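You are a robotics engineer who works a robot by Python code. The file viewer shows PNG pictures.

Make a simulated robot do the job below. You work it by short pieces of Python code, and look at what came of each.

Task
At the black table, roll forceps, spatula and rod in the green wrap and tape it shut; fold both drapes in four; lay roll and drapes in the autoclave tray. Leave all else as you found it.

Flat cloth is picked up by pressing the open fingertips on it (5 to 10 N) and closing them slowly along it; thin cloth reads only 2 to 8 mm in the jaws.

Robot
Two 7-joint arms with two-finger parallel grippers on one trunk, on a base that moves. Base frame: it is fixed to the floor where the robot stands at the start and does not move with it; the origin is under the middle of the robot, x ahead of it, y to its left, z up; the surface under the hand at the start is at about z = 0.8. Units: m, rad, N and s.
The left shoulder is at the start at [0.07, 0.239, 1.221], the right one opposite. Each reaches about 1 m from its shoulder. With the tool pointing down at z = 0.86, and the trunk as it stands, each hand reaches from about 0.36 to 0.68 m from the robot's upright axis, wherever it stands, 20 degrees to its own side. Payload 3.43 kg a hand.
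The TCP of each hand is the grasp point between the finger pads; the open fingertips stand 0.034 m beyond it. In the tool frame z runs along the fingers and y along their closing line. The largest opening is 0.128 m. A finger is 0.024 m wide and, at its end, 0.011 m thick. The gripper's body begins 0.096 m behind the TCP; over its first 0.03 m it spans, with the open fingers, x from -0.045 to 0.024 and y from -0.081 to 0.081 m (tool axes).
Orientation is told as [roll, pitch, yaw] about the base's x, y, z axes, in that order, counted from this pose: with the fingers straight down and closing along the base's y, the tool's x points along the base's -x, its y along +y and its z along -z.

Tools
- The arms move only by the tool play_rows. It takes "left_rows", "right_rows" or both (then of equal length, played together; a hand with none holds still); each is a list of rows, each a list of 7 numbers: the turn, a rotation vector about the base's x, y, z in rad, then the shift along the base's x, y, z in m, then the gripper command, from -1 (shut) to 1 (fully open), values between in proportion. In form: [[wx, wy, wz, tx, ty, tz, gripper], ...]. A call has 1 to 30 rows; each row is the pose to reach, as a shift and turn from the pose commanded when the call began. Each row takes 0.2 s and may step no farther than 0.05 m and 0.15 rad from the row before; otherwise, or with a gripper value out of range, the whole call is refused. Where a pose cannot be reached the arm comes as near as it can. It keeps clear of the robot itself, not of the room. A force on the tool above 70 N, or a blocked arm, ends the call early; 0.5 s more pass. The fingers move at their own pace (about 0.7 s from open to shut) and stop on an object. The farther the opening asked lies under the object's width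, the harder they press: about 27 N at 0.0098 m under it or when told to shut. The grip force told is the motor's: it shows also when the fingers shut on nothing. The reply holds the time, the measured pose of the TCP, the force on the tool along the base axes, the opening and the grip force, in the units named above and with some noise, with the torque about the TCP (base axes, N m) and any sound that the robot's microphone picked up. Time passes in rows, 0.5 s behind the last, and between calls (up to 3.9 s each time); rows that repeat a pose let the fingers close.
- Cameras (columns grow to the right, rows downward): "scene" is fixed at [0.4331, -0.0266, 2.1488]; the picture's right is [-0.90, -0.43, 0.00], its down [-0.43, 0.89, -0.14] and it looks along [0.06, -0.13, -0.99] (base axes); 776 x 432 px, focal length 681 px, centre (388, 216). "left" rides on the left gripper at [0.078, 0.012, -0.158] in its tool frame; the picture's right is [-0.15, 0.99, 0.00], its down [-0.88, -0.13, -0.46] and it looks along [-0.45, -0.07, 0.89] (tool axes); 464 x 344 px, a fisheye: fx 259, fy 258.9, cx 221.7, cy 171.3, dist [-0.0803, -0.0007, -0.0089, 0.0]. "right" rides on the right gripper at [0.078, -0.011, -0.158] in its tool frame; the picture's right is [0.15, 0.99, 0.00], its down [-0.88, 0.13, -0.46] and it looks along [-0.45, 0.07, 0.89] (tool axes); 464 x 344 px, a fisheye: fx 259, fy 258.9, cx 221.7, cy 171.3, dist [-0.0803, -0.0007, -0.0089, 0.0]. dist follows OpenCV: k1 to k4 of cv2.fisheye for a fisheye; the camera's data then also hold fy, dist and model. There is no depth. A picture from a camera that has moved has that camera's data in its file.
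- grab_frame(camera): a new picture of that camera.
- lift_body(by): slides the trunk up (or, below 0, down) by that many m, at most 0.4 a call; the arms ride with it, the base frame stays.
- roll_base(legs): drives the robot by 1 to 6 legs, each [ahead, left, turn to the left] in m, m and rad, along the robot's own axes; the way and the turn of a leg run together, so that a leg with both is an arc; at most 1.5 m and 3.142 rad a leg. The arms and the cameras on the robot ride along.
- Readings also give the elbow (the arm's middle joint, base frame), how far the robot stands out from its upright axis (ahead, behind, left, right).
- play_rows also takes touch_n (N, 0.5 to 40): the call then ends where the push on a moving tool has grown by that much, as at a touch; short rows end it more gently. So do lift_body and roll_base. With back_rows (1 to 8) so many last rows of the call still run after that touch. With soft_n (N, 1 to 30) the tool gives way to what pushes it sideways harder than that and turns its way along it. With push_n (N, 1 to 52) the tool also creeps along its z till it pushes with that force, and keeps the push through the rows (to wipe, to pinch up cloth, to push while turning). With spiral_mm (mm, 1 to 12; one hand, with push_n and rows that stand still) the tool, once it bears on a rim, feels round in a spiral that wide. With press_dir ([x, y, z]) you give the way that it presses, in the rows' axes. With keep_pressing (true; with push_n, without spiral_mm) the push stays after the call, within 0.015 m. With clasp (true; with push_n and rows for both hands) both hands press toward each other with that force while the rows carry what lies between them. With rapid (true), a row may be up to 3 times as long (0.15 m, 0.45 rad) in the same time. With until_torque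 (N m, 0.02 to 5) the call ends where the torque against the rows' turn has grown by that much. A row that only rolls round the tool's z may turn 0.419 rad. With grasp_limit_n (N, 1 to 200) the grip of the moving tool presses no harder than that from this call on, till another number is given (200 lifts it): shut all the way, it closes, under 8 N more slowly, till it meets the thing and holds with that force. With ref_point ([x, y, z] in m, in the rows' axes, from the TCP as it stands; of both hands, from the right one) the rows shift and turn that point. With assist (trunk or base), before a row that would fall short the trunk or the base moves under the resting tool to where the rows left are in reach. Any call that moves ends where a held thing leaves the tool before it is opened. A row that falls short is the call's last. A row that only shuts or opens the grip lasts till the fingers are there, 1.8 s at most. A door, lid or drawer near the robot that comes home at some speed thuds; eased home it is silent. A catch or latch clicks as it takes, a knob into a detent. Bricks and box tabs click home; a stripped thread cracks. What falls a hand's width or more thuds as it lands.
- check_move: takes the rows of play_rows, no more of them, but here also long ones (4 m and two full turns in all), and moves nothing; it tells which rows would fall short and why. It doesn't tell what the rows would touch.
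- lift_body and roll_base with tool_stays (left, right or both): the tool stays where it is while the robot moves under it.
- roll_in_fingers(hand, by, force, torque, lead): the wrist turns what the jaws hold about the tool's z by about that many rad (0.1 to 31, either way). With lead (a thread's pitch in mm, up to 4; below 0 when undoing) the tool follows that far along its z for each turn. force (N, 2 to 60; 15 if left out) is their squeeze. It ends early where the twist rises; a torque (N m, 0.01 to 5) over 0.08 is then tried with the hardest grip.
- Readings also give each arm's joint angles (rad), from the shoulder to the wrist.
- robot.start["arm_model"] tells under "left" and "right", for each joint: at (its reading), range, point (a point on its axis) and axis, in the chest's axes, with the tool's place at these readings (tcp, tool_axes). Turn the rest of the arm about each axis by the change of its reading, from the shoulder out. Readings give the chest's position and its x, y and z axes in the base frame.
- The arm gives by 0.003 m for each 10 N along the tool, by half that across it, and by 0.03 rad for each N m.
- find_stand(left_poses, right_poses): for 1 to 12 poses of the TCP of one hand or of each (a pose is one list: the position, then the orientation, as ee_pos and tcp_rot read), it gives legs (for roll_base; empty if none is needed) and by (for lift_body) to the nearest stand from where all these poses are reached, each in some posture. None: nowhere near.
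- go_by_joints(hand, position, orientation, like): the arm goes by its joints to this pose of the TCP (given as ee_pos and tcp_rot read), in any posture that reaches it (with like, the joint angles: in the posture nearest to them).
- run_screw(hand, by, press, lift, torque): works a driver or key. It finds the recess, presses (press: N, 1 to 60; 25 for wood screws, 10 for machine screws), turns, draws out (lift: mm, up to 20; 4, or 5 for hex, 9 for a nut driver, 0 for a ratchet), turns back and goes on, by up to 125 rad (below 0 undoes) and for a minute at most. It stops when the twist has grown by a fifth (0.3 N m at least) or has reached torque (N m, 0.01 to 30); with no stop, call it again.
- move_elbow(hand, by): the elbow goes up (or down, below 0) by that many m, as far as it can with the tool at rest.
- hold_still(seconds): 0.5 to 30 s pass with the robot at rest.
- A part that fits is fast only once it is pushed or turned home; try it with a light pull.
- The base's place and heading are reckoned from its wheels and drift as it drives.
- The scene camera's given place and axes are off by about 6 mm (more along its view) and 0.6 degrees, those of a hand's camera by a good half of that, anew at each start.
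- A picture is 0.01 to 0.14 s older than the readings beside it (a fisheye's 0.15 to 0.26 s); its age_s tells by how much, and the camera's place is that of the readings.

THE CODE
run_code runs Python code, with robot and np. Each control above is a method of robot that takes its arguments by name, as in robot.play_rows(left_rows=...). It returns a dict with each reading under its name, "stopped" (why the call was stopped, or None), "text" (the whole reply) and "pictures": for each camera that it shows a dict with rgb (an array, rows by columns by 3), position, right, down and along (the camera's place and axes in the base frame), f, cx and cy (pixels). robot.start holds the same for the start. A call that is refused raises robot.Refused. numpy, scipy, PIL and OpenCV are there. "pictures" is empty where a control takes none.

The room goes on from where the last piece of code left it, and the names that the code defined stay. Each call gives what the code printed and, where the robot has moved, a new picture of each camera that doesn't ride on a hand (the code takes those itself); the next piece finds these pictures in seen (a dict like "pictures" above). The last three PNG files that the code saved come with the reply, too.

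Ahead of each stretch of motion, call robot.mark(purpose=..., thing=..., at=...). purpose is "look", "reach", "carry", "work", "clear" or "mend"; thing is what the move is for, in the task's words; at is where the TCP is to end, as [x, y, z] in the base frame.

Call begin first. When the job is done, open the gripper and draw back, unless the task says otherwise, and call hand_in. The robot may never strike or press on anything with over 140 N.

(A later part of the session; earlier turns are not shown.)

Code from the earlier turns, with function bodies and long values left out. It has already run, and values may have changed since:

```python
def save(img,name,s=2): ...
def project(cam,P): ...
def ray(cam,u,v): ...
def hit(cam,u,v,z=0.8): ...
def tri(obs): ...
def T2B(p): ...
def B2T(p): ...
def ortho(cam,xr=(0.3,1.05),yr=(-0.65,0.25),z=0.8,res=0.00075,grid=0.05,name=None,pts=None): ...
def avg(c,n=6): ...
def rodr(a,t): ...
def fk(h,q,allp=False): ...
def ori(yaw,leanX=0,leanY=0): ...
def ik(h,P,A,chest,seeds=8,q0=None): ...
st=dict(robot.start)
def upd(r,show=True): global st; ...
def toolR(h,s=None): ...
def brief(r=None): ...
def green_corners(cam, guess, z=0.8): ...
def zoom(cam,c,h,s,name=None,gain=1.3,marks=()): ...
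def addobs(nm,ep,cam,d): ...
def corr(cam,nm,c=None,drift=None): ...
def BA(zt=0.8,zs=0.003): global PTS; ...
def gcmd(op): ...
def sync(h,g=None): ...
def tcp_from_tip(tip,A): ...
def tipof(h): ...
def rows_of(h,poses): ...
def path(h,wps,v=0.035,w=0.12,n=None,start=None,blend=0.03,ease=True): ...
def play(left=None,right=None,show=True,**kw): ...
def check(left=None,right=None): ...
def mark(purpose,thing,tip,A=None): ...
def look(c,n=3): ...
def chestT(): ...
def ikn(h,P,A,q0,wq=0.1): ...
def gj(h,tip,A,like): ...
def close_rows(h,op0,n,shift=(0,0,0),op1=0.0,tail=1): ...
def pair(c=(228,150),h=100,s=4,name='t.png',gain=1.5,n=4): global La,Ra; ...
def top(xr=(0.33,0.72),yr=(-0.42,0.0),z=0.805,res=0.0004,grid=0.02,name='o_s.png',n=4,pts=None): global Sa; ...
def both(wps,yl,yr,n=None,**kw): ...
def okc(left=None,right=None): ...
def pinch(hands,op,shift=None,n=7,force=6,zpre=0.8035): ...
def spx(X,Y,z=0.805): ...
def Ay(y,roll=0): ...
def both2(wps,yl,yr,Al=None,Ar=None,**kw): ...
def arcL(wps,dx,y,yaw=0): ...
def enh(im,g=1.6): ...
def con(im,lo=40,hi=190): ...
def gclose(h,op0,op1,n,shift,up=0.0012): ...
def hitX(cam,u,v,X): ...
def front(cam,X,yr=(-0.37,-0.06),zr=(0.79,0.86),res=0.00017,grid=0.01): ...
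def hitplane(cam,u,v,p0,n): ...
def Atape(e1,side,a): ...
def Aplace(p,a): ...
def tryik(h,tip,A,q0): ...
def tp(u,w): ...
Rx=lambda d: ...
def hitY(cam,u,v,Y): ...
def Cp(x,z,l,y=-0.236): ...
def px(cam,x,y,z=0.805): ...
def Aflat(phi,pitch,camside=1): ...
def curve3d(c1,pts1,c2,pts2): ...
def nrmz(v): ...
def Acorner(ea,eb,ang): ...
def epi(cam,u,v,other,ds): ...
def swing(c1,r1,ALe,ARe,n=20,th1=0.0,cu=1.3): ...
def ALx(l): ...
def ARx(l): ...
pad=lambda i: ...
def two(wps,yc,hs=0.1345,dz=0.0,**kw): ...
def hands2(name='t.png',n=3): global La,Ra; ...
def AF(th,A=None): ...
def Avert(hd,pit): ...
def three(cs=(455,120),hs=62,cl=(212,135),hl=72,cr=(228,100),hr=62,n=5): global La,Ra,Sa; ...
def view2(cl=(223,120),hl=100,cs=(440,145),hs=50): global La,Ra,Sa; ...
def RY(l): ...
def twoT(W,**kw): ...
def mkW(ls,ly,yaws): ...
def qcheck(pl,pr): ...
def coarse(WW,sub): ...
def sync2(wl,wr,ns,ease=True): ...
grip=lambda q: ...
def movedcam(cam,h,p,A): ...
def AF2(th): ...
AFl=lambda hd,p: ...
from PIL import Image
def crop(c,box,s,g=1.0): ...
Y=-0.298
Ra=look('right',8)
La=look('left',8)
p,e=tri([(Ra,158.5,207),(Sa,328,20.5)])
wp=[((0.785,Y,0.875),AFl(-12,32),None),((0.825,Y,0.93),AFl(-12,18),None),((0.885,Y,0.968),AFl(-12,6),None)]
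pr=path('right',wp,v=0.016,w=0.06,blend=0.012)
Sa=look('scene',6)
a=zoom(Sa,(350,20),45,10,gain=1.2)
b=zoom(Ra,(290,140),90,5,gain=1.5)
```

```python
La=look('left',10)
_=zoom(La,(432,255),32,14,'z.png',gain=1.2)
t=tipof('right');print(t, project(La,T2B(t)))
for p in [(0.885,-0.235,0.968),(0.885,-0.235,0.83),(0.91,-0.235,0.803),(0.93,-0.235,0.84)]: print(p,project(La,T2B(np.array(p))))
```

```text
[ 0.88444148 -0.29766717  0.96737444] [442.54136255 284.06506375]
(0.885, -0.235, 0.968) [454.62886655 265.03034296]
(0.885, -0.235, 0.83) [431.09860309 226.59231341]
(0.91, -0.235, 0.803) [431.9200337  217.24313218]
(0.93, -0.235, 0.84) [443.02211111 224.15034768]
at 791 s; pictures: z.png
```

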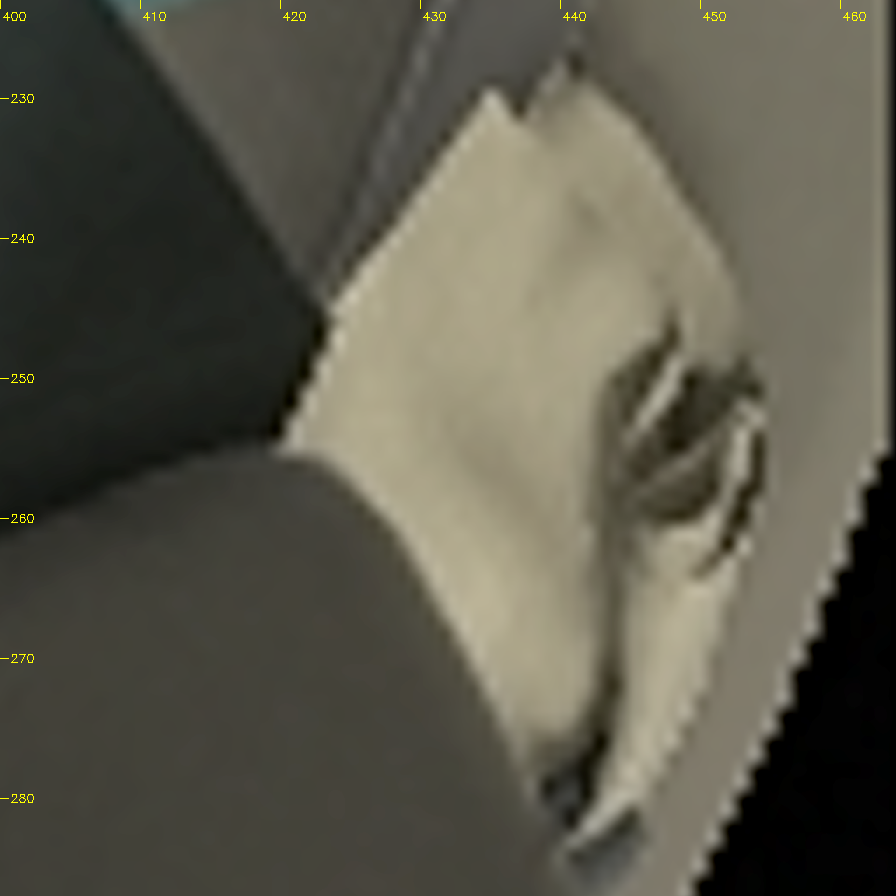

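```python
for l,r_ in [((435,229.5),(329,210)),((435,229.5),(345,205)),((441,227),(315,208)),((441,227),(305,212))]:
    p,e=tri([(La,*l),(Ra,*r_)]);print(B2T(p).round(3),e)
print(curve3d(La,[(434,231),(430,236),(426,242),(423,246)],Ra,[(329,210),(345,205),(351,196),(356,180),(355,155),(351,130),(347,108)]))
for uv in [(342,3),(350,4),(360,7),(368,4),(373,0)]:
    print(uv,[B2T(hit(Sa,*uv,z)).round(3).tolist() for z in (0.84,0.87,0.90)])
for uv in [(347,108),(351,130),(356,170)]:
    print(uv,[hitX(Ra,*uv,X).round(3).tolist() for X in (0.86,0.88,0.90)])
```

```text
[ 0.901 -0.243  0.839] [array([0.6, 0.3]), array([1.8, 0.4])]
[ 0.903 -0.25   0.828] [array([-2. , -0.6]), array([-5.5, -0.7])]
[ 0.92  -0.237  0.846] [array([0.8, 0.4]), array([2.3, 0.5])]
[ 0.916 -0.232  0.854] [array([2.1, 1.3]), array([6.6, 1.6])]
[[ 0.8979 -0.2465  0.8378  0.1   ]
 [ 0.8839 -0.2547  0.8403  0.    ]
 [ 0.8709 -0.2652  0.8441  0.    ]
 [ 0.8726 -0.2831  0.8389  0.    ]]
(342, 3) [[0.899, -0.243, 0.84], [0.887, -0.235, 0.87], [0.876, -0.226, 0.9]]
(350, 4) [[0.886, -0.253, 0.84], [0.875, -0.245, 0.87], [0.864, -0.236, 0.9]]
(360, 7) [[0.867, -0.263, 0.84], [0.856, -0.254, 0.87], [0.846, -0.246, 0.9]]
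(368, 4) [[0.86, -0.279, 0.84], [0.85, -0.27, 0.87], [0.84, -0.261, 0.9]]
(373, 0) [[0.859, -0.293, 0.84], [0.849, -0.283, 0.87], [0.839, -0.274, 0.9]]
(347, 108) [[0.86, -0.351, 0.876], [0.88, -0.353, 0.861], [0.9, -0.354, 0.847]]
(351, 130) [[0.86, -0.333, 0.868], [0.88, -0.333, 0.852], [0.9, -0.333, 0.837]]
(356, 170) [[0.86, -0.299, 0.853], [0.88, -0.295, 0.836], [0.9, -0.291, 0.818]]
at 791 s; pictures: none, as the robot has not moved
```

```python
wp=[((0.886,Y,0.945),AFl(-12,6),None),((0.868,Y,0.929),AFl(-12,8),None),((0.825,Y,0.915),AFl(-12,15),None)]
pr=path('right',wp,v=0.010,w=0.05,blend=0.008)
print(len(pr),qcheck(None,pr))
mark('mend','beige drape',(0.76,Y,0.828),AFl(-12,44))
r=play(right=pr)
La=look('left',8);Ra=look('right',6);Sa=look('scene',6)
a=zoom(Sa,(370,25),45,10,gain=1.2)
b=zoom(Ra,(275,140),90,5,gain=1.5)
Image.fromarray(np.hstack([a,b])).save('z.png')
_=zoom(La,(428,245),32,14,'z2.png',gain=1.2)
```

```text
12 every row is in reach
L T [0.4604 0.0409 0.9635] z [-0. -0. -1.] x [ 0.  1. -0.] F [ 0.1 -1.   0.3] op 0.0312 g 0.0 q [ 1.93  0.78 -2.15  2.11  1.64 -1.17 -0.34] elb [0.32 0.32 1.33]
R T [ 0.793  -0.2909  0.9227] z [ 0.94 -0.2  -0.26] x [-0.21 -0.98  0.01] F [-0.2 -0.9 -1.9] op 0.0046 g 26.8 q [ 0.98  0.27 -1.28  1.39 -0.3  -1.26 -0.09] elb [ 0.37 -0.52  1.01]
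t 793.7 chest [-0.049 -0.201  1.233]
at 794 s; pictures: scene, z.png, z2.png
```

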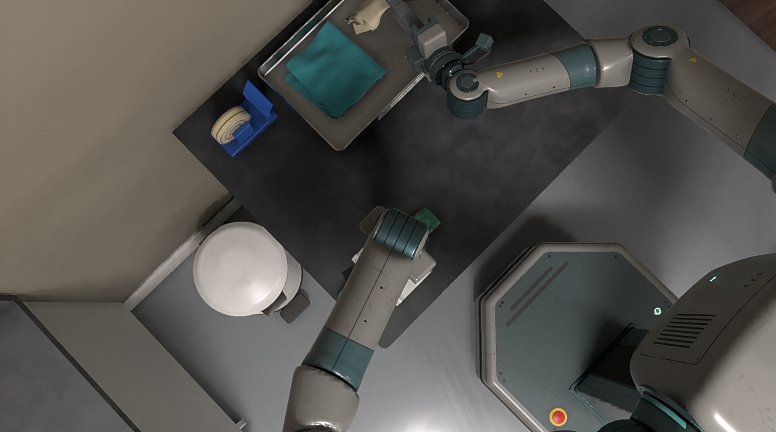

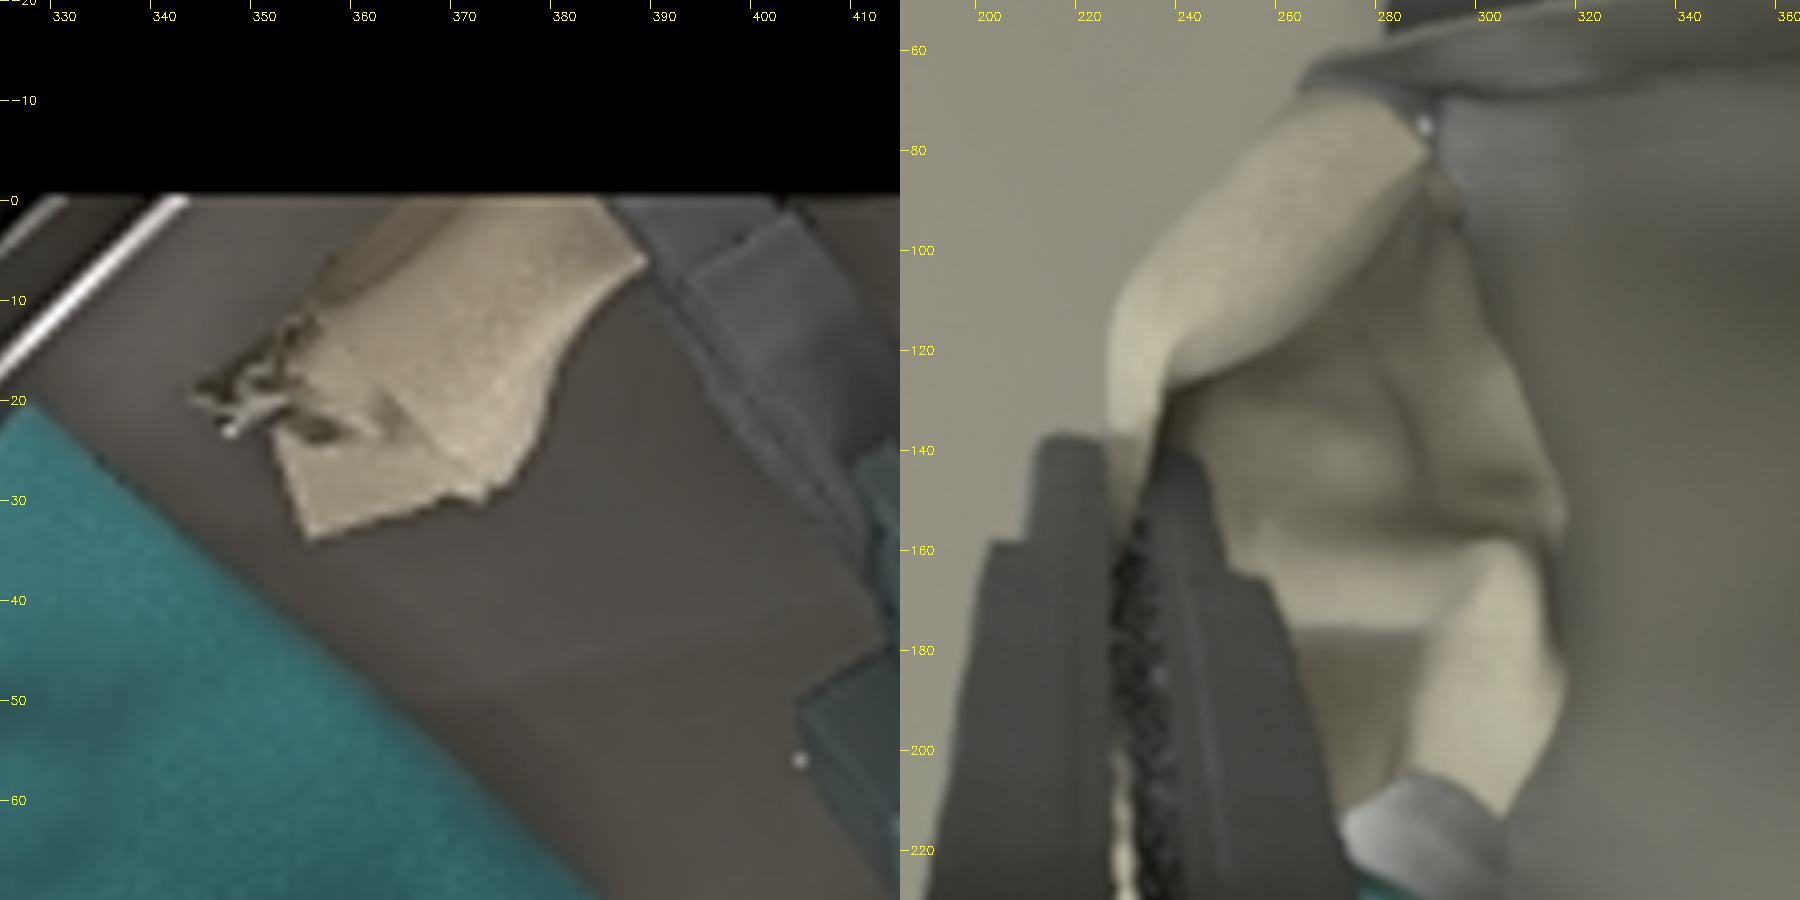

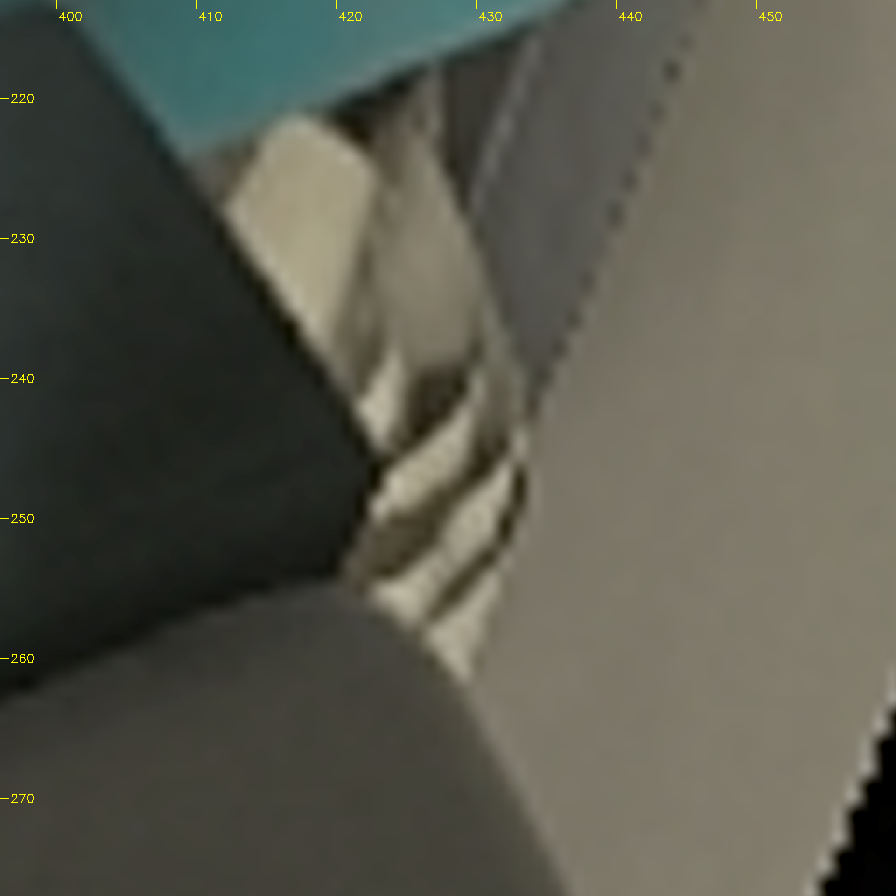

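```python
for uv in [(298,97),(310,125),(318,152),(318,187),(305,213),(288,205),(300,160),(290,176)]:
    print(uv,[B2T(hit(Ra,*uv,z)).round(3).tolist() for z in (0.805,0.82,0.835)])
for uv in [(356,34),(352,23),(370,30),(344,20),(348,23),(357,24),(373,30),(358,6)]:
    print(uv,[B2T(hit(Sa,*uv,z)).round(3).tolist() for z in (0.805,0.83,0.86,0.89)])
for o in ([(La,417,221),(Sa,356,34)],[(Ra,305,213),(Sa,356,34)],[(Ra,305,213),(La,417,221)],[(La,427,217.5),(Sa,344,20)]):
    p,e=tri(o);print(B2T(p).round(3),e)
Image.fromarray(np.hstack([con(zoom(Ra,(285,160),60,7,gain=1.0),40,190),con(zoom(Sa,(362,20),30,14,gain=1.0),40,200)])).save('z.png')
```

```text
(298, 97) [[0.897, -0.355, 0.805], [0.874, -0.354, 0.82], [0.851, -0.352, 0.835]]
(310, 125) [[0.865, -0.325, 0.805], [0.845, -0.326, 0.82], [0.825, -0.327, 0.835]]
(318, 152) [[0.843, -0.298, 0.805], [0.825, -0.302, 0.82], [0.807, -0.305, 0.835]]
(318, 187) [[0.832, -0.263, 0.805], [0.815, -0.269, 0.82], [0.798, -0.276, 0.835]]
(305, 213) [[0.845, -0.227, 0.805], [0.826, -0.237, 0.82], [0.808, -0.246, 0.835]]
(288, 205) [[0.882, -0.221, 0.805], [0.861, -0.231, 0.82], [0.839, -0.241, 0.835]]
(300, 160) [[0.874, -0.282, 0.805], [0.854, -0.286, 0.82], [0.833, -0.291, 0.835]]
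(290, 176) [[0.89, -0.257, 0.805], [0.868, -0.264, 0.82], [0.846, -0.271, 0.835]]
(356, 34) [[0.843, -0.227, 0.805], [0.835, -0.22, 0.83], [0.825, -0.212, 0.86], [0.815, -0.205, 0.89]]
(352, 23) [[0.866, -0.237, 0.805], [0.857, -0.231, 0.83], [0.847, -0.223, 0.86], [0.837, -0.215, 0.89]]
(370, 30) [[0.829, -0.253, 0.805], [0.821, -0.246, 0.83], [0.812, -0.238, 0.86], [0.802, -0.23, 0.89]]
(344, 20) [[0.882, -0.23, 0.805], [0.873, -0.223, 0.83], [0.863, -0.216, 0.86], [0.852, -0.208, 0.89]]
(348, 23) [[0.871, -0.231, 0.805], [0.863, -0.225, 0.83], [0.853, -0.217, 0.86], [0.842, -0.209, 0.89]]
(357, 24) [[0.857, -0.243, 0.805], [0.849, -0.236, 0.83], [0.839, -0.228, 0.86], [0.829, -0.22, 0.89]]
(373, 30) [[0.824, -0.258, 0.805], [0.817, -0.251, 0.83], [0.807, -0.242, 0.86], [0.798, -0.234, 0.89]]
(358, 6) [[0.884, -0.272, 0.805], [0.875, -0.265, 0.83], [0.864, -0.256, 0.86], [0.854, -0.247, 0.89]]
[ 0.844 -0.226  0.805] [array([-0.3,  0.3]), array([-0.5, -0. ])]
[ 0.843 -0.227  0.805] [array([0.3, 0.6]), array([ 0. , -0.4])]
[ 0.846 -0.226  0.804] [array([0.1, 0. ]), array([0.1, 0. ])]
[ 0.884 -0.229  0.804] [array([-0.4,  0.5]), array([-0.8,  0. ])]
at 794 s; pictures: z.png
```

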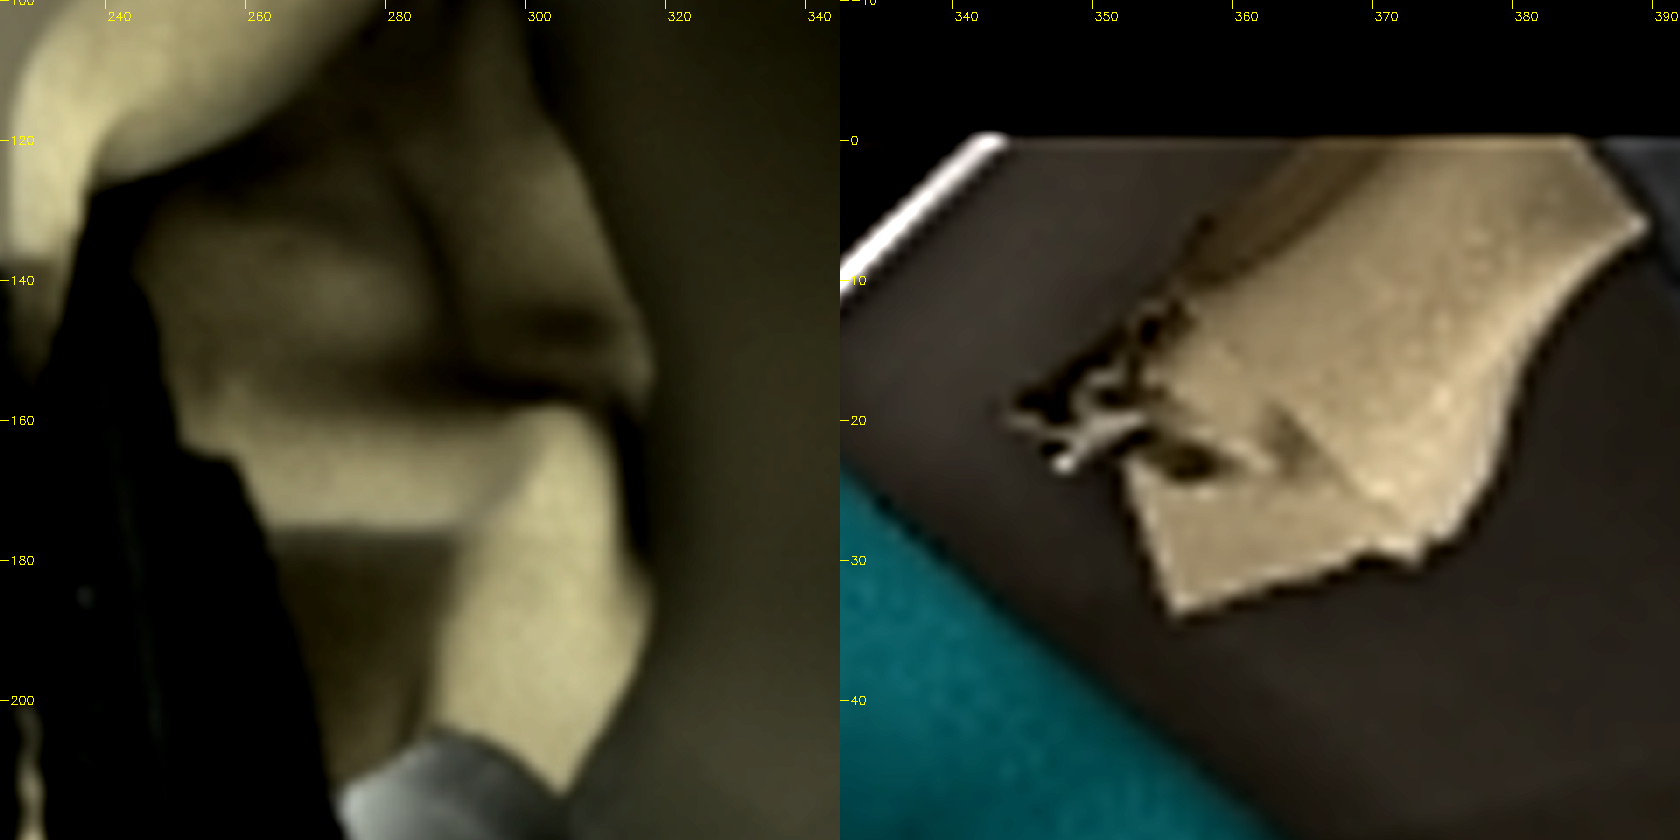

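```python
am=robot.start['arm_model']['right']
print([ (np.round(j['range'],2)) for j in (am['joints'] if 'joints' in am else am) ] if isinstance(am,(list,)) or 'joints' in am else am.keys())
for p in (40,50,60,70):
  for X in (0.86,0.88):
    wp=[((0.84,Y,0.955),AFl(-12,(15+p)/2),None),((X,Y,0.965),AFl(-12,p),None),((X,Y,0.94),AFl(-12,p),None),((0.82,Y,0.905),AFl(-12,p),None),((0.785,Y,0.87),AFl(-12,(p+44)/2),None),((0.765,Y,0.83),AFl(-12,44),None)]
    pr=path('right',wp,v=0.02,w=0.09,blend=0.008)
    print(p,X,len(pr),qcheck(None,pr), tryik('right',(X,Y,0.965),AFl(-12,p),st['right_joint angles']))
```

```text
dict_keys(['at', 'range', 'point', 'axis', 'slides', 'tcp', 'tool_axes'])
40 0.86 17 every row is in reach (array([ 1.24,  0.22, -1.22,  1.19,  0.38, -1.31, -0.41]), np.float64(0.0), array([ 0.43, -0.5 ,  1.11]))
40 0.88 18 every row is in reach (array([ 1.25,  0.18, -1.19,  1.08,  0.38, -1.25, -0.45]), np.float64(0.0), array([ 0.43, -0.48,  1.11]))
50 0.86 20 every row is in reach (array([ 1.31,  0.18, -1.2 ,  1.04,  0.59, -1.34, -0.53]), np.float64(0.0), array([ 0.44, -0.48,  1.14]))
50 0.88 21 every row is in reach (array([ 1.32,  0.13, -1.16,  0.92,  0.58, -1.29, -0.6 ]), np.float64(0.0), array([ 0.44, -0.46,  1.14]))
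60 0.86 22 every row is in reach (array([ 1.38,  0.1 , -1.15,  0.81,  0.76, -1.37, -0.7 ]), np.float64(0.0), array([ 0.44, -0.45,  1.16]))
60 0.88 23 every row is in reach (array([ 1.39,  0.02, -1.08,  0.62,  0.72, -1.31, -0.81]), np.float64(0.0), array([ 0.44, -0.42,  1.17]))
70 0.86 25 every row is in reach (array([ 1.49, -0.12, -0.9 ,  0.23,  0.71, -1.33, -1.04]), np.float64(0.0001), array([ 0.44, -0.36,  1.22]))
70 0.88 26 right hand would fall short: row 13, 14, 15 (row 13: the arm is stretched; short by 0.003 m and 0.017 rad; another posture of the arm reaches the last pose; with assist the robot looks for a place fro (array([ 1.49, -0.14, -0.84,  0.17,  0.66, -1.26, -1.07]), np.float64(0.0089), array([ 0.44, -0.35,  1.22]))
at 794 s; pictures: scene
```

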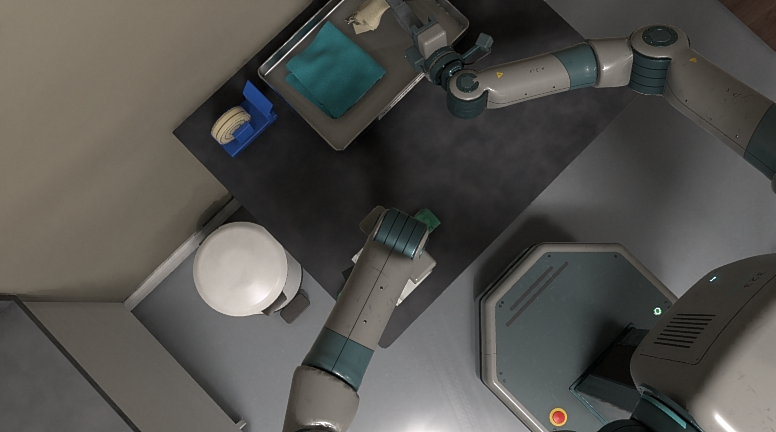

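```python
wp=[((0.83,Y,0.962),AFl(-12,35),None),((0.872,Y,0.968),AFl(-12,58),None)]
pr=path('right',wp,v=0.016,w=0.07,blend=0.012)
print(len(pr),qcheck(None,pr))
mark('mend','beige drape',(0.872,Y,0.968),AFl(-12,58))
r=play(right=pr)
La=look('left',8);Ra=look('right',6);Sa=look('scene',6)
a=zoom(Sa,(350,20),45,10,gain=1.2)
b=zoom(Ra,(250,140),90,5,gain=1.5)
Image.fromarray(np.hstack([a,b])).save('z.png')
_=zoom(La,(432,250),32,14,'z2.png',gain=1.2)
```

```text
14 every row is in reach
L T [0.4604 0.0411 0.9635] z [-0. -0. -1.] x [ 0.  1. -0.] F [ 0.3 -0.8  0.1] op 0.0312 g 0.0 q [ 1.93  0.78 -2.15  2.11  1.63 -1.16 -0.34] elb [0.32 0.32 1.33]
R T [ 0.8546 -0.2939  0.9957] z [ 0.52 -0.11 -0.85] x [-0.2  -0.98  0.  ] F [-0.4  0.3 -0.8] op 0.0042 g 27.4 q [ 1.33  0.07 -1.02  0.81  0.61 -1.38 -0.75] elb [ 0.44 -0.44  1.15]
t 797.0 chest [-0.048 -0.201  1.234]
at 797 s; pictures: scene, z.png, z2.png
```

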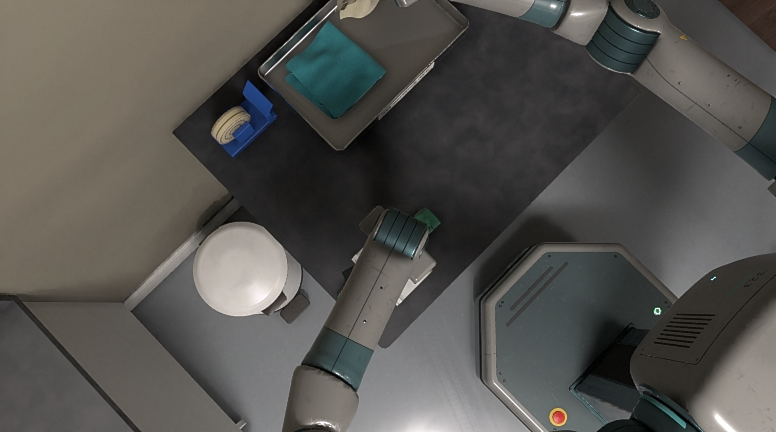

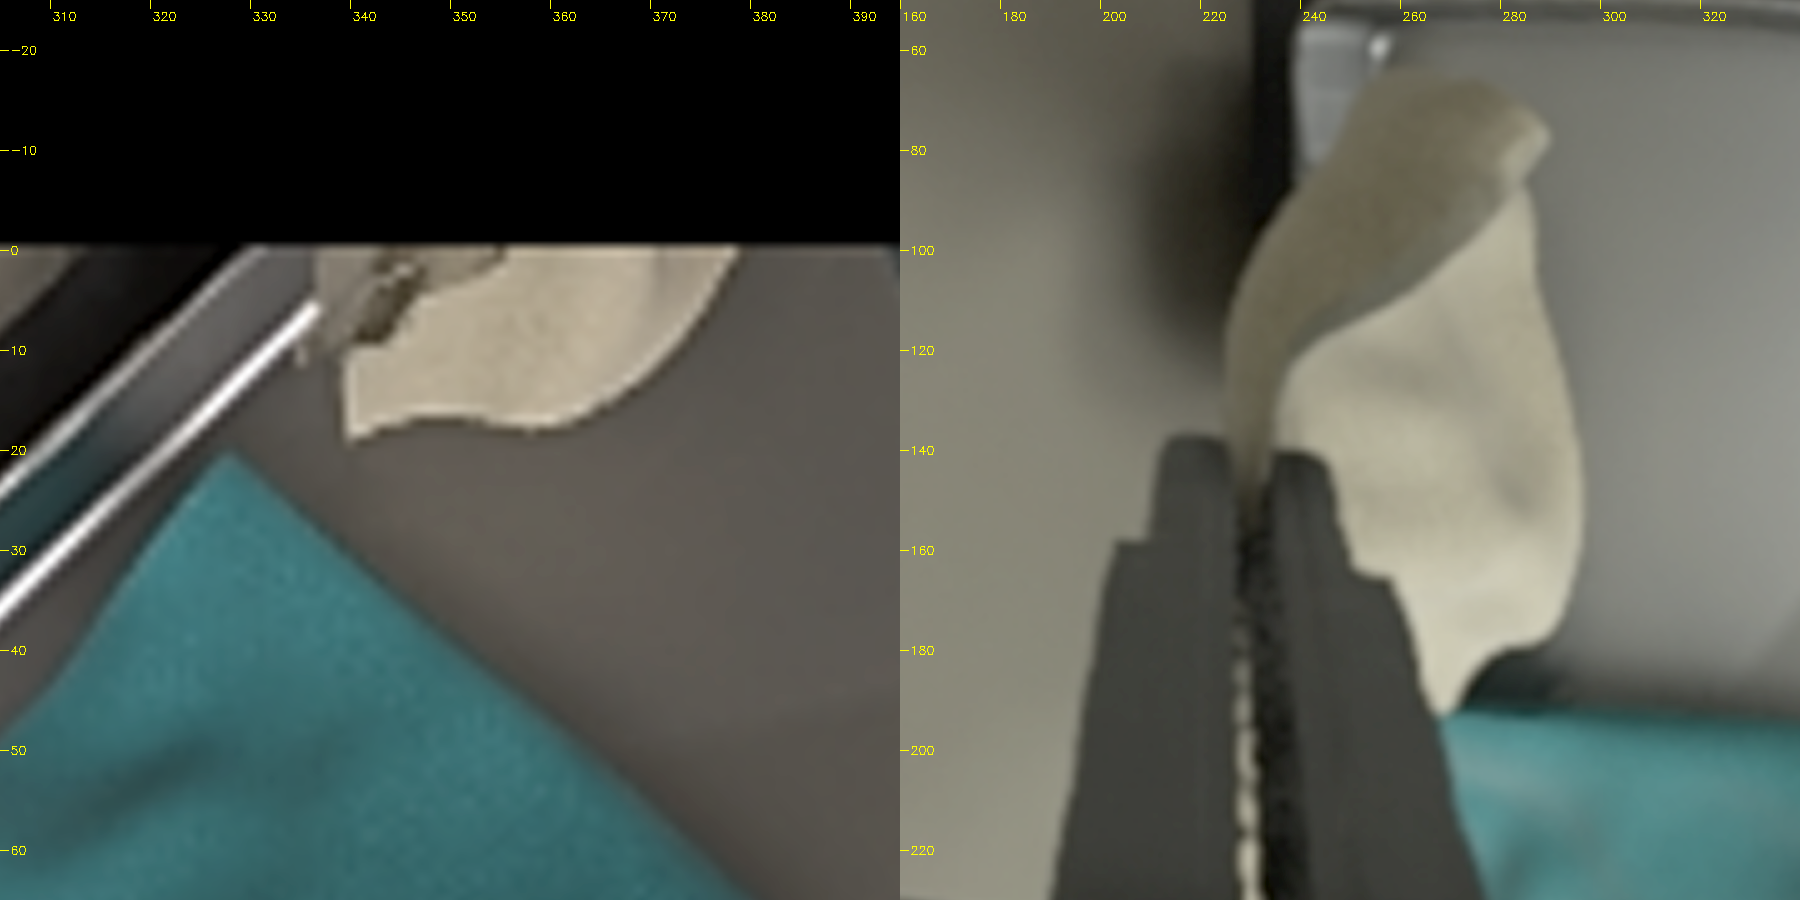

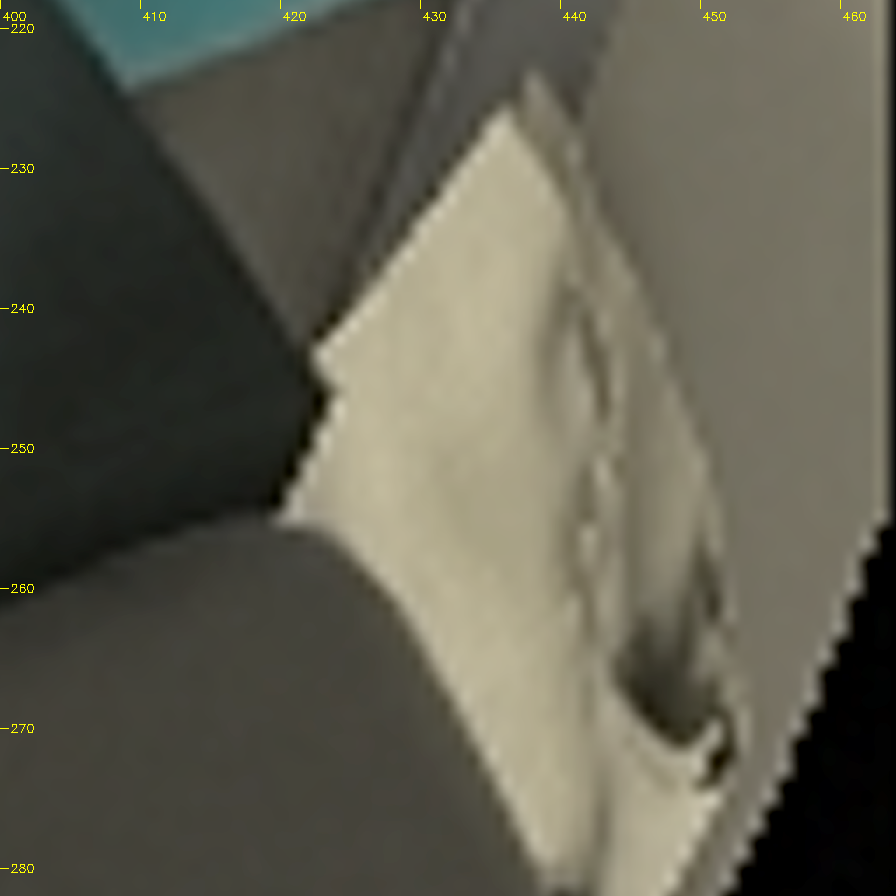

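```python
print(tipof('right'))
for o in ([(La,436,226),(Sa,340,19),(Ra,268.5,193)],[(La,438,223),(Sa,335,11.5)]):
    p,e=tri(o);print(B2T(p).round(3),e)
E=[(268.5,193),(275,184),(281,180),(289,178),(294,168),(296.5,150),(294,132),(289,115),(286,98),(285,88)]
print(curve3d(Sa,[(342,18),(347,16.5),(352,17),(358,18),(364,16),(370,11.5),(375,5),(378.5,0)],Ra,E))
for uv in E[5:]: print(uv,[B2T(hit(Ra,*uv,z)).round(3).tolist() for z in (0.83,0.845)])
```

```text
[ 0.87216663 -0.29762158  0.96683933]
[ 0.874 -0.213  0.854] [array([0.2, 0.1]), array([-1. , -0.7]), array([ 2.2, -0.4])]
[ 0.895 -0.219  0.842] [array([-0.1,  0.2]), array([-0.3,  0. ])]
[[ 0.8736 -0.2194  0.8456  0.    ]
 [ 0.8671 -0.2274  0.8508  0.1   ]
 [ 0.8589 -0.2335  0.8519  0.    ]
 [ 0.8504 -0.2419  0.8475  0.    ]
 [ 0.8519 -0.2594  0.827   0.    ]
 [ 0.847  -0.2711  0.8398  0.8   ]
 [ 0.84   -0.2792  0.8681  0.6   ]
 [ 0.8352 -0.2849  0.8885  0.1   ]]
(296.5, 150) [[0.851, -0.268, 0.83], [0.847, -0.272, 0.845]]
(294, 132) [[0.855, -0.291, 0.83], [0.851, -0.294, 0.845]]
(289, 115) [[0.863, -0.312, 0.83], [0.858, -0.314, 0.845]]
(286, 98) [[0.867, -0.333, 0.83], [0.862, -0.334, 0.845]]
(285, 88) [[0.868, -0.346, 0.83], [0.864, -0.346, 0.845]]
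at 797 s; pictures: none, as the robot has not moved
```

```python
wp=[((0.895,Y,0.955),AFl(-12,55),None),((0.893,Y,0.942),AFl(-12,55),None),((0.872,Y,0.932),AFl(-12,55),None),((0.82,Y,0.917),AFl(-12,53),None)]
pr=path('right',wp,v=0.009,w=0.05,blend=0.006)
print(len(pr),qcheck(None,pr))
mark('mend','beige drape',(0.755,Y,0.828),AFl(-12,46))
r=play(right=pr)
La=look('left',8);Ra=look('right',6);Sa=look('scene',6)
a=zoom(Sa,(370,25),45,10,gain=1.2)
b=zoom(Ra,(235,140),90,5,gain=1.5)
Image.fromarray(np.hstack([a,b])).save('z.png')
_=zoom(La,(428,245),32,14,'z2.png',gain=1.2)
```

```text
17 every row is in reach
L T [0.4604 0.0411 0.9635] z [-0. -0. -1.] x [ 0.  1. -0.] F [ 0.2 -0.9  0.4] op 0.0312 g 0.0 q [ 1.93  0.78 -2.15  2.11  1.64 -1.17 -0.34] elb [0.32 0.32 1.33]
R T [ 0.8003 -0.2936  0.9434] z [ 0.59 -0.12 -0.8 ] x [-0.2  -0.98  0.  ] F [-0.2  0.2 -0.9] op 0.0042 g 26.8 q [ 1.18  0.21 -1.09  1.2   0.5  -1.44 -0.53] elb [ 0.42 -0.5   1.08]
t 801.4 chest [-0.048 -0.201  1.233]
at 801 s; pictures: scene, z.png, z2.png
```

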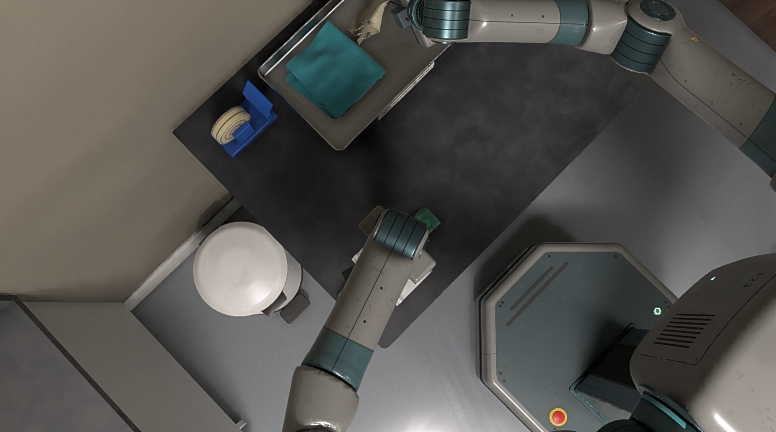

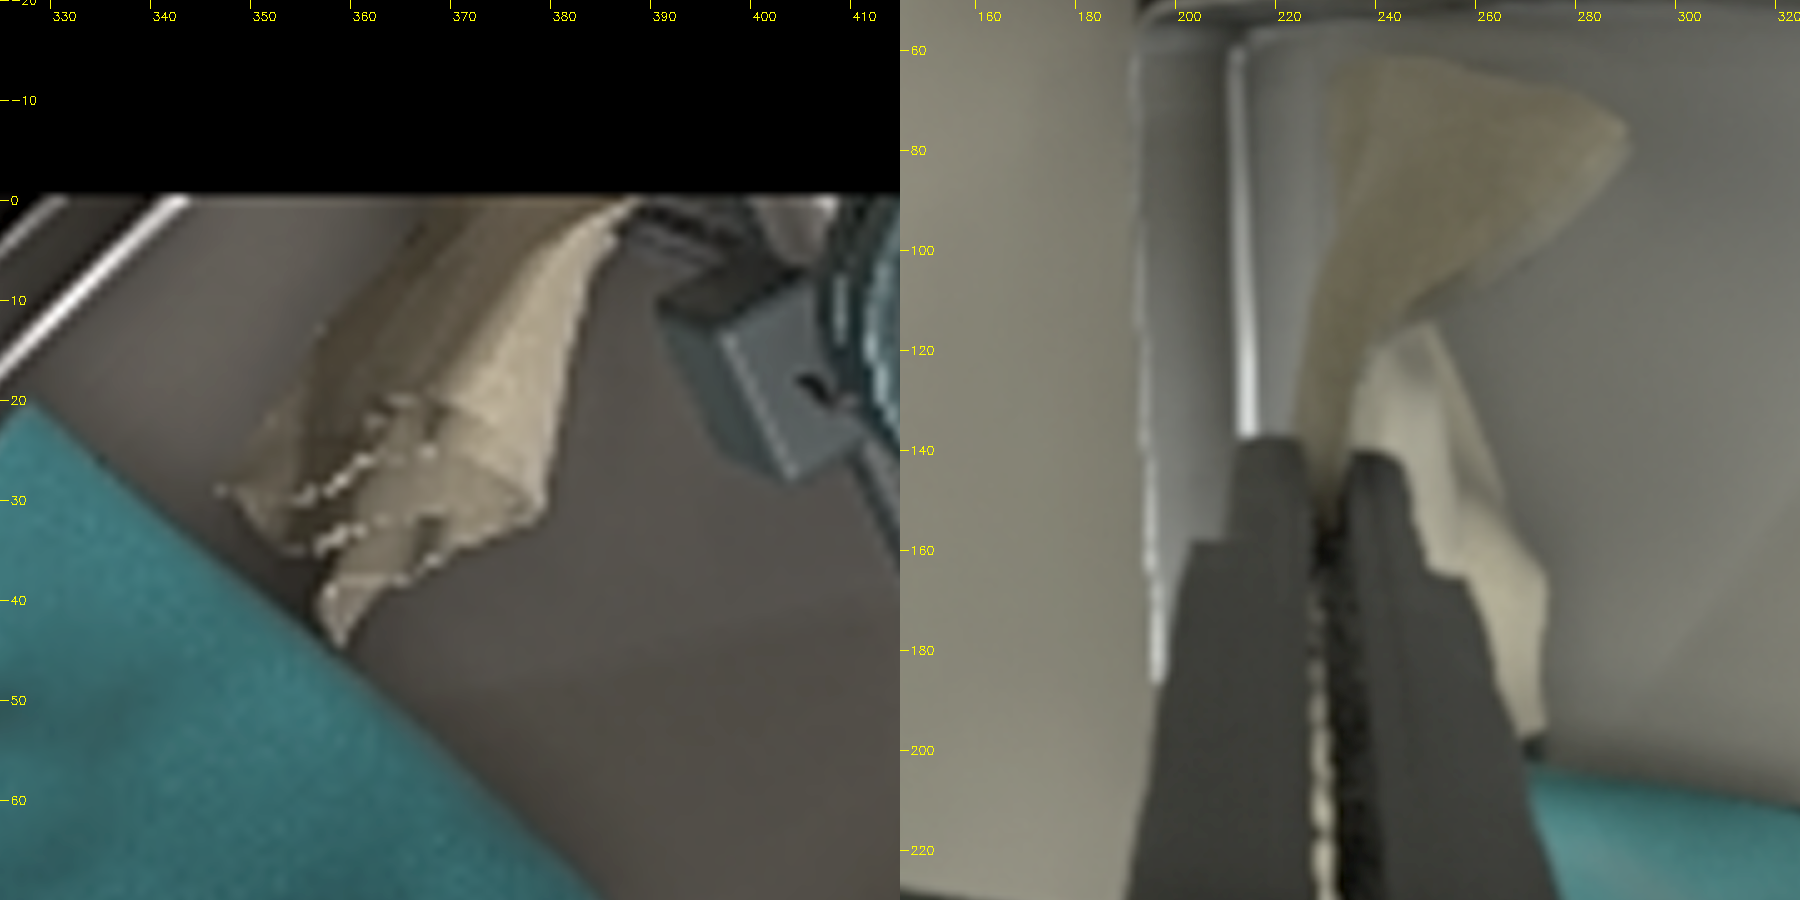

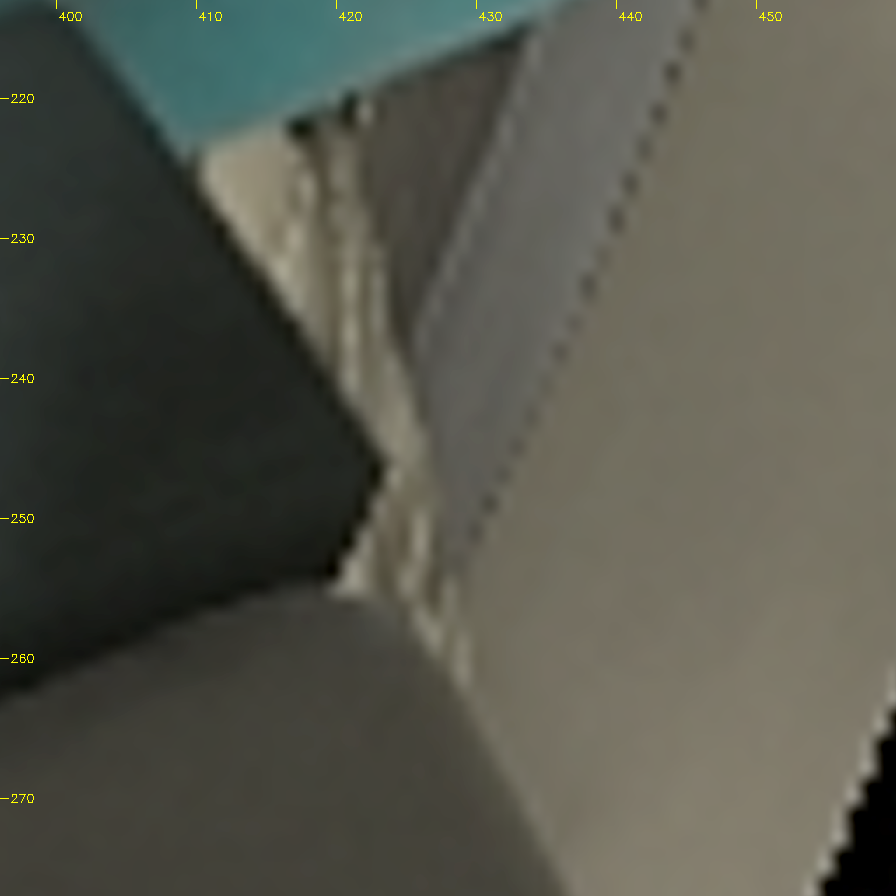

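```python
print(tipof('right'))
for o in ([(Sa,359,44.5),(Ra,274,197)],[(La,422,220),(Sa,346.5,29)],[(La,410,224),(Sa,359,44.5)]):
    p,e=tri(o);print(B2T(p).round(3),e)
for uv in [(359,44.5),(354,35),(346.5,29),(357,13),(367,1)]:
    print(uv,[B2T(hit(Sa,*uv,z)).round(3).tolist() for z in (0.805,0.82)])
for uv in [(274,197),(274,166),(266,148),(257,125),(251,114),(231,65),(232,95),(250,62)]:
    print(uv,[B2T(hit(Ra,*uv,z)).round(3).tolist() for z in (0.805,0.82)])
Image.fromarray(np.hstack([con(zoom(Ra,(250,160),60,7,gain=1.0),40,190),con(zoom(Sa,(362,25),30,14,gain=1.0),20,180)])).save('z.png')
```

```text
[ 0.82024865 -0.29782475  0.9162103 ]
[ 0.822 -0.214  0.81 ] [array([-0.3, -0.5]), array([0.9, 0.2])]
[ 0.861 -0.221  0.809] [array([ 0.8, -1. ]), array([ 1.5, -0. ])]
[ 0.817 -0.217  0.811] [array([ 1.4, -1.5]), array([2.2, 0.1])]
(359, 44.5) [[0.822, -0.215, 0.805], [0.818, -0.211, 0.82]]
(354, 35) [[0.844, -0.222, 0.805], [0.839, -0.218, 0.82]]
(346.5, 29) [[0.864, -0.22, 0.805], [0.859, -0.216, 0.82]]
(357, 13) [[0.874, -0.26, 0.805], [0.869, -0.256, 0.82]]
(367, 1) [[0.878, -0.293, 0.805], [0.873, -0.288, 0.82]]
(274, 197) [[0.825, -0.212, 0.805], [0.819, -0.219, 0.82]]
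(274, 166) [[0.828, -0.253, 0.805], [0.821, -0.258, 0.82]]
(266, 148) [[0.84, -0.274, 0.805], [0.833, -0.278, 0.82]]
(257, 125) [[0.854, -0.301, 0.805], [0.845, -0.304, 0.82]]
(251, 114) [[0.862, -0.314, 0.805], [0.854, -0.316, 0.82]]
(231, 65) [[0.891, -0.377, 0.805], [0.881, -0.376, 0.82]]
(232, 95) [[0.89, -0.337, 0.805], [0.88, -0.338, 0.82]]
(250, 62) [[0.863, -0.38, 0.805], [0.855, -0.379, 0.82]]
at 801 s; pictures: z.png
```

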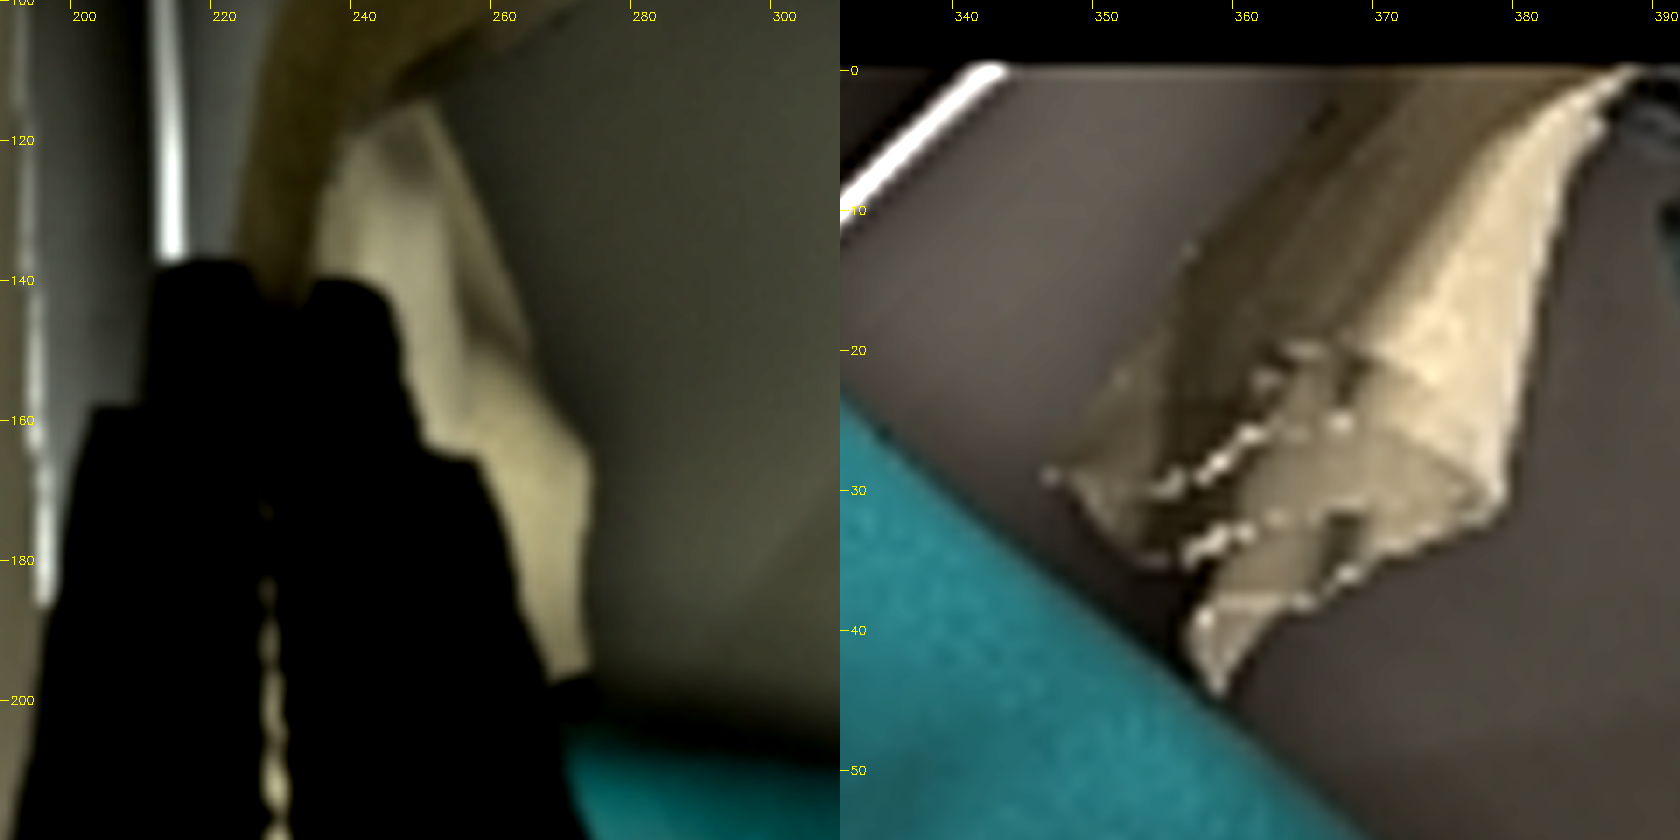

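```python
print(np.round(am['range'],2))
for hd_,pn,pe,Xe in ((-12,70,68,0.855),(-12,75,72,0.85),(-12,80,75,0.84),(-12,70,70,0.86),(-12,62,70,0.85)):
    wp=[((0.80,Y,0.985),AFl(hd_,60),None),((0.66,Y,0.99),AFl(hd_,pn),None),((0.635,Y,0.95),AFl(hd_,pn),None),((0.70,Y,0.93),AFl(hd_,pn+3),None),((0.78,Y,0.885),AFl(hd_,pn+3),None),((Xe-0.02,Y,0.85),AFl(hd_,pe),None),((Xe,Y,0.828),AFl(hd_,pe),None)]
    pr=path('right',wp,v=0.025,w=0.09,blend=0.008)
    print(pn,pe,Xe,len(pr),qcheck(None,pr), tryik('right',(0.635,Y,0.95),AFl(hd_,pn),st['right_joint angles']),tryik('right',(Xe,Y,0.828),AFl(hd_,pe),st['right_joint angles']))
```

```text
[[-1.15  2.97]
 [-0.4   2.57]
 [-2.57  2.57]
 [ 0.03  2.51]
 [-2.86  2.86]
 [-2.01  2.01]
 [-3.    3.  ]]
70 68 0.855 26 right hand would fall short: row 26 (row 26: the arm is stretched; short by 0.004 m and 0.0 rad; the last pose is in reach with the trunk moved by -0.05 m; with assist the robot looks for a place from (array([ 1.55,  0.45, -1.63,  1.73,  1.2 , -1.49, -0.05]), np.float64(0.0), array([ 0.42, -0.59,  1.23])) (array([ 1.32, -0.13, -1.06,  0.18,  0.78, -1.08, -0.99]), np.float64(0.0012), array([ 0.43, -0.35,  1.15]))
75 72 0.85 26 right hand would fall short: row 24, 25, 26 (row 24: the arm is stretched; short by 0.007 m and 0.0 rad; the last pose is in reach with the trunk moved by -0.1 m; with assist the robot looks for a pla (array([ 1.56,  0.44, -1.62,  1.66,  1.3 , -1.49, -0.12]), np.float64(0.0), array([ 0.42, -0.59,  1.23])) (array([ 1.32, -0.13, -0.91,  0.17,  0.69, -1.13, -1.04]), np.float64(0.0059), array([ 0.43, -0.35,  1.15]))
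80 75 0.84 26 right hand would fall short: row 24, 25, 26 (row 24: the arm is stretched; short by 0.01 m and 0.0 rad; the last pose is in reach with the trunk moved by -0.15 m; with assist the robot looks for a pla (array([ 1.56,  0.43, -1.61,  1.57,  1.39, -1.49, -0.2 ]), np.float64(0.0), array([ 0.42, -0.58,  1.23])) (array([ 1.33, -0.13, -0.88,  0.17,  0.69, -1.18, -1.05]), np.float64(0.0066), array([ 0.43, -0.35,  1.15]))
70 70 0.86 26 right hand would fall short: row 24, 25, 26 (row 24: the arm is stretched; short by 0.01 m and 0.0 rad; the last pose is in reach with the trunk moved by -0.15 m; with assist the robot looks for a pla (array([ 1.55,  0.45, -1.63,  1.73,  1.2 , -1.49, -0.05]), np.float64(0.0), array([ 0.42, -0.59,  1.23])) (array([ 1.32, -0.13, -1.  ,  0.17,  0.76, -1.09, -1.02]), np.float64(0.0071), array([ 0.43, -0.35,  1.15]))
62 70 0.85 26 right hand would fall short: row 25, 26 (row 25: the arm is stretched; short by 0.005 m and 0.0 rad; the last pose is in reach with the trunk moved by -0.05 m; with assist the robot looks for a place  (array([ 1.54,  0.46, -1.66,  1.84,  1.03, -1.51,  0.07]), np.float64(0.0), array([ 0.42, -0.6 ,  1.22])) (array([ 1.33, -0.13, -1.01,  0.18,  0.77, -1.11, -1.01]), np.float64(0.0024), array([ 0.43, -0.35,  1.15]))
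at 801 s; pictures: scene
```

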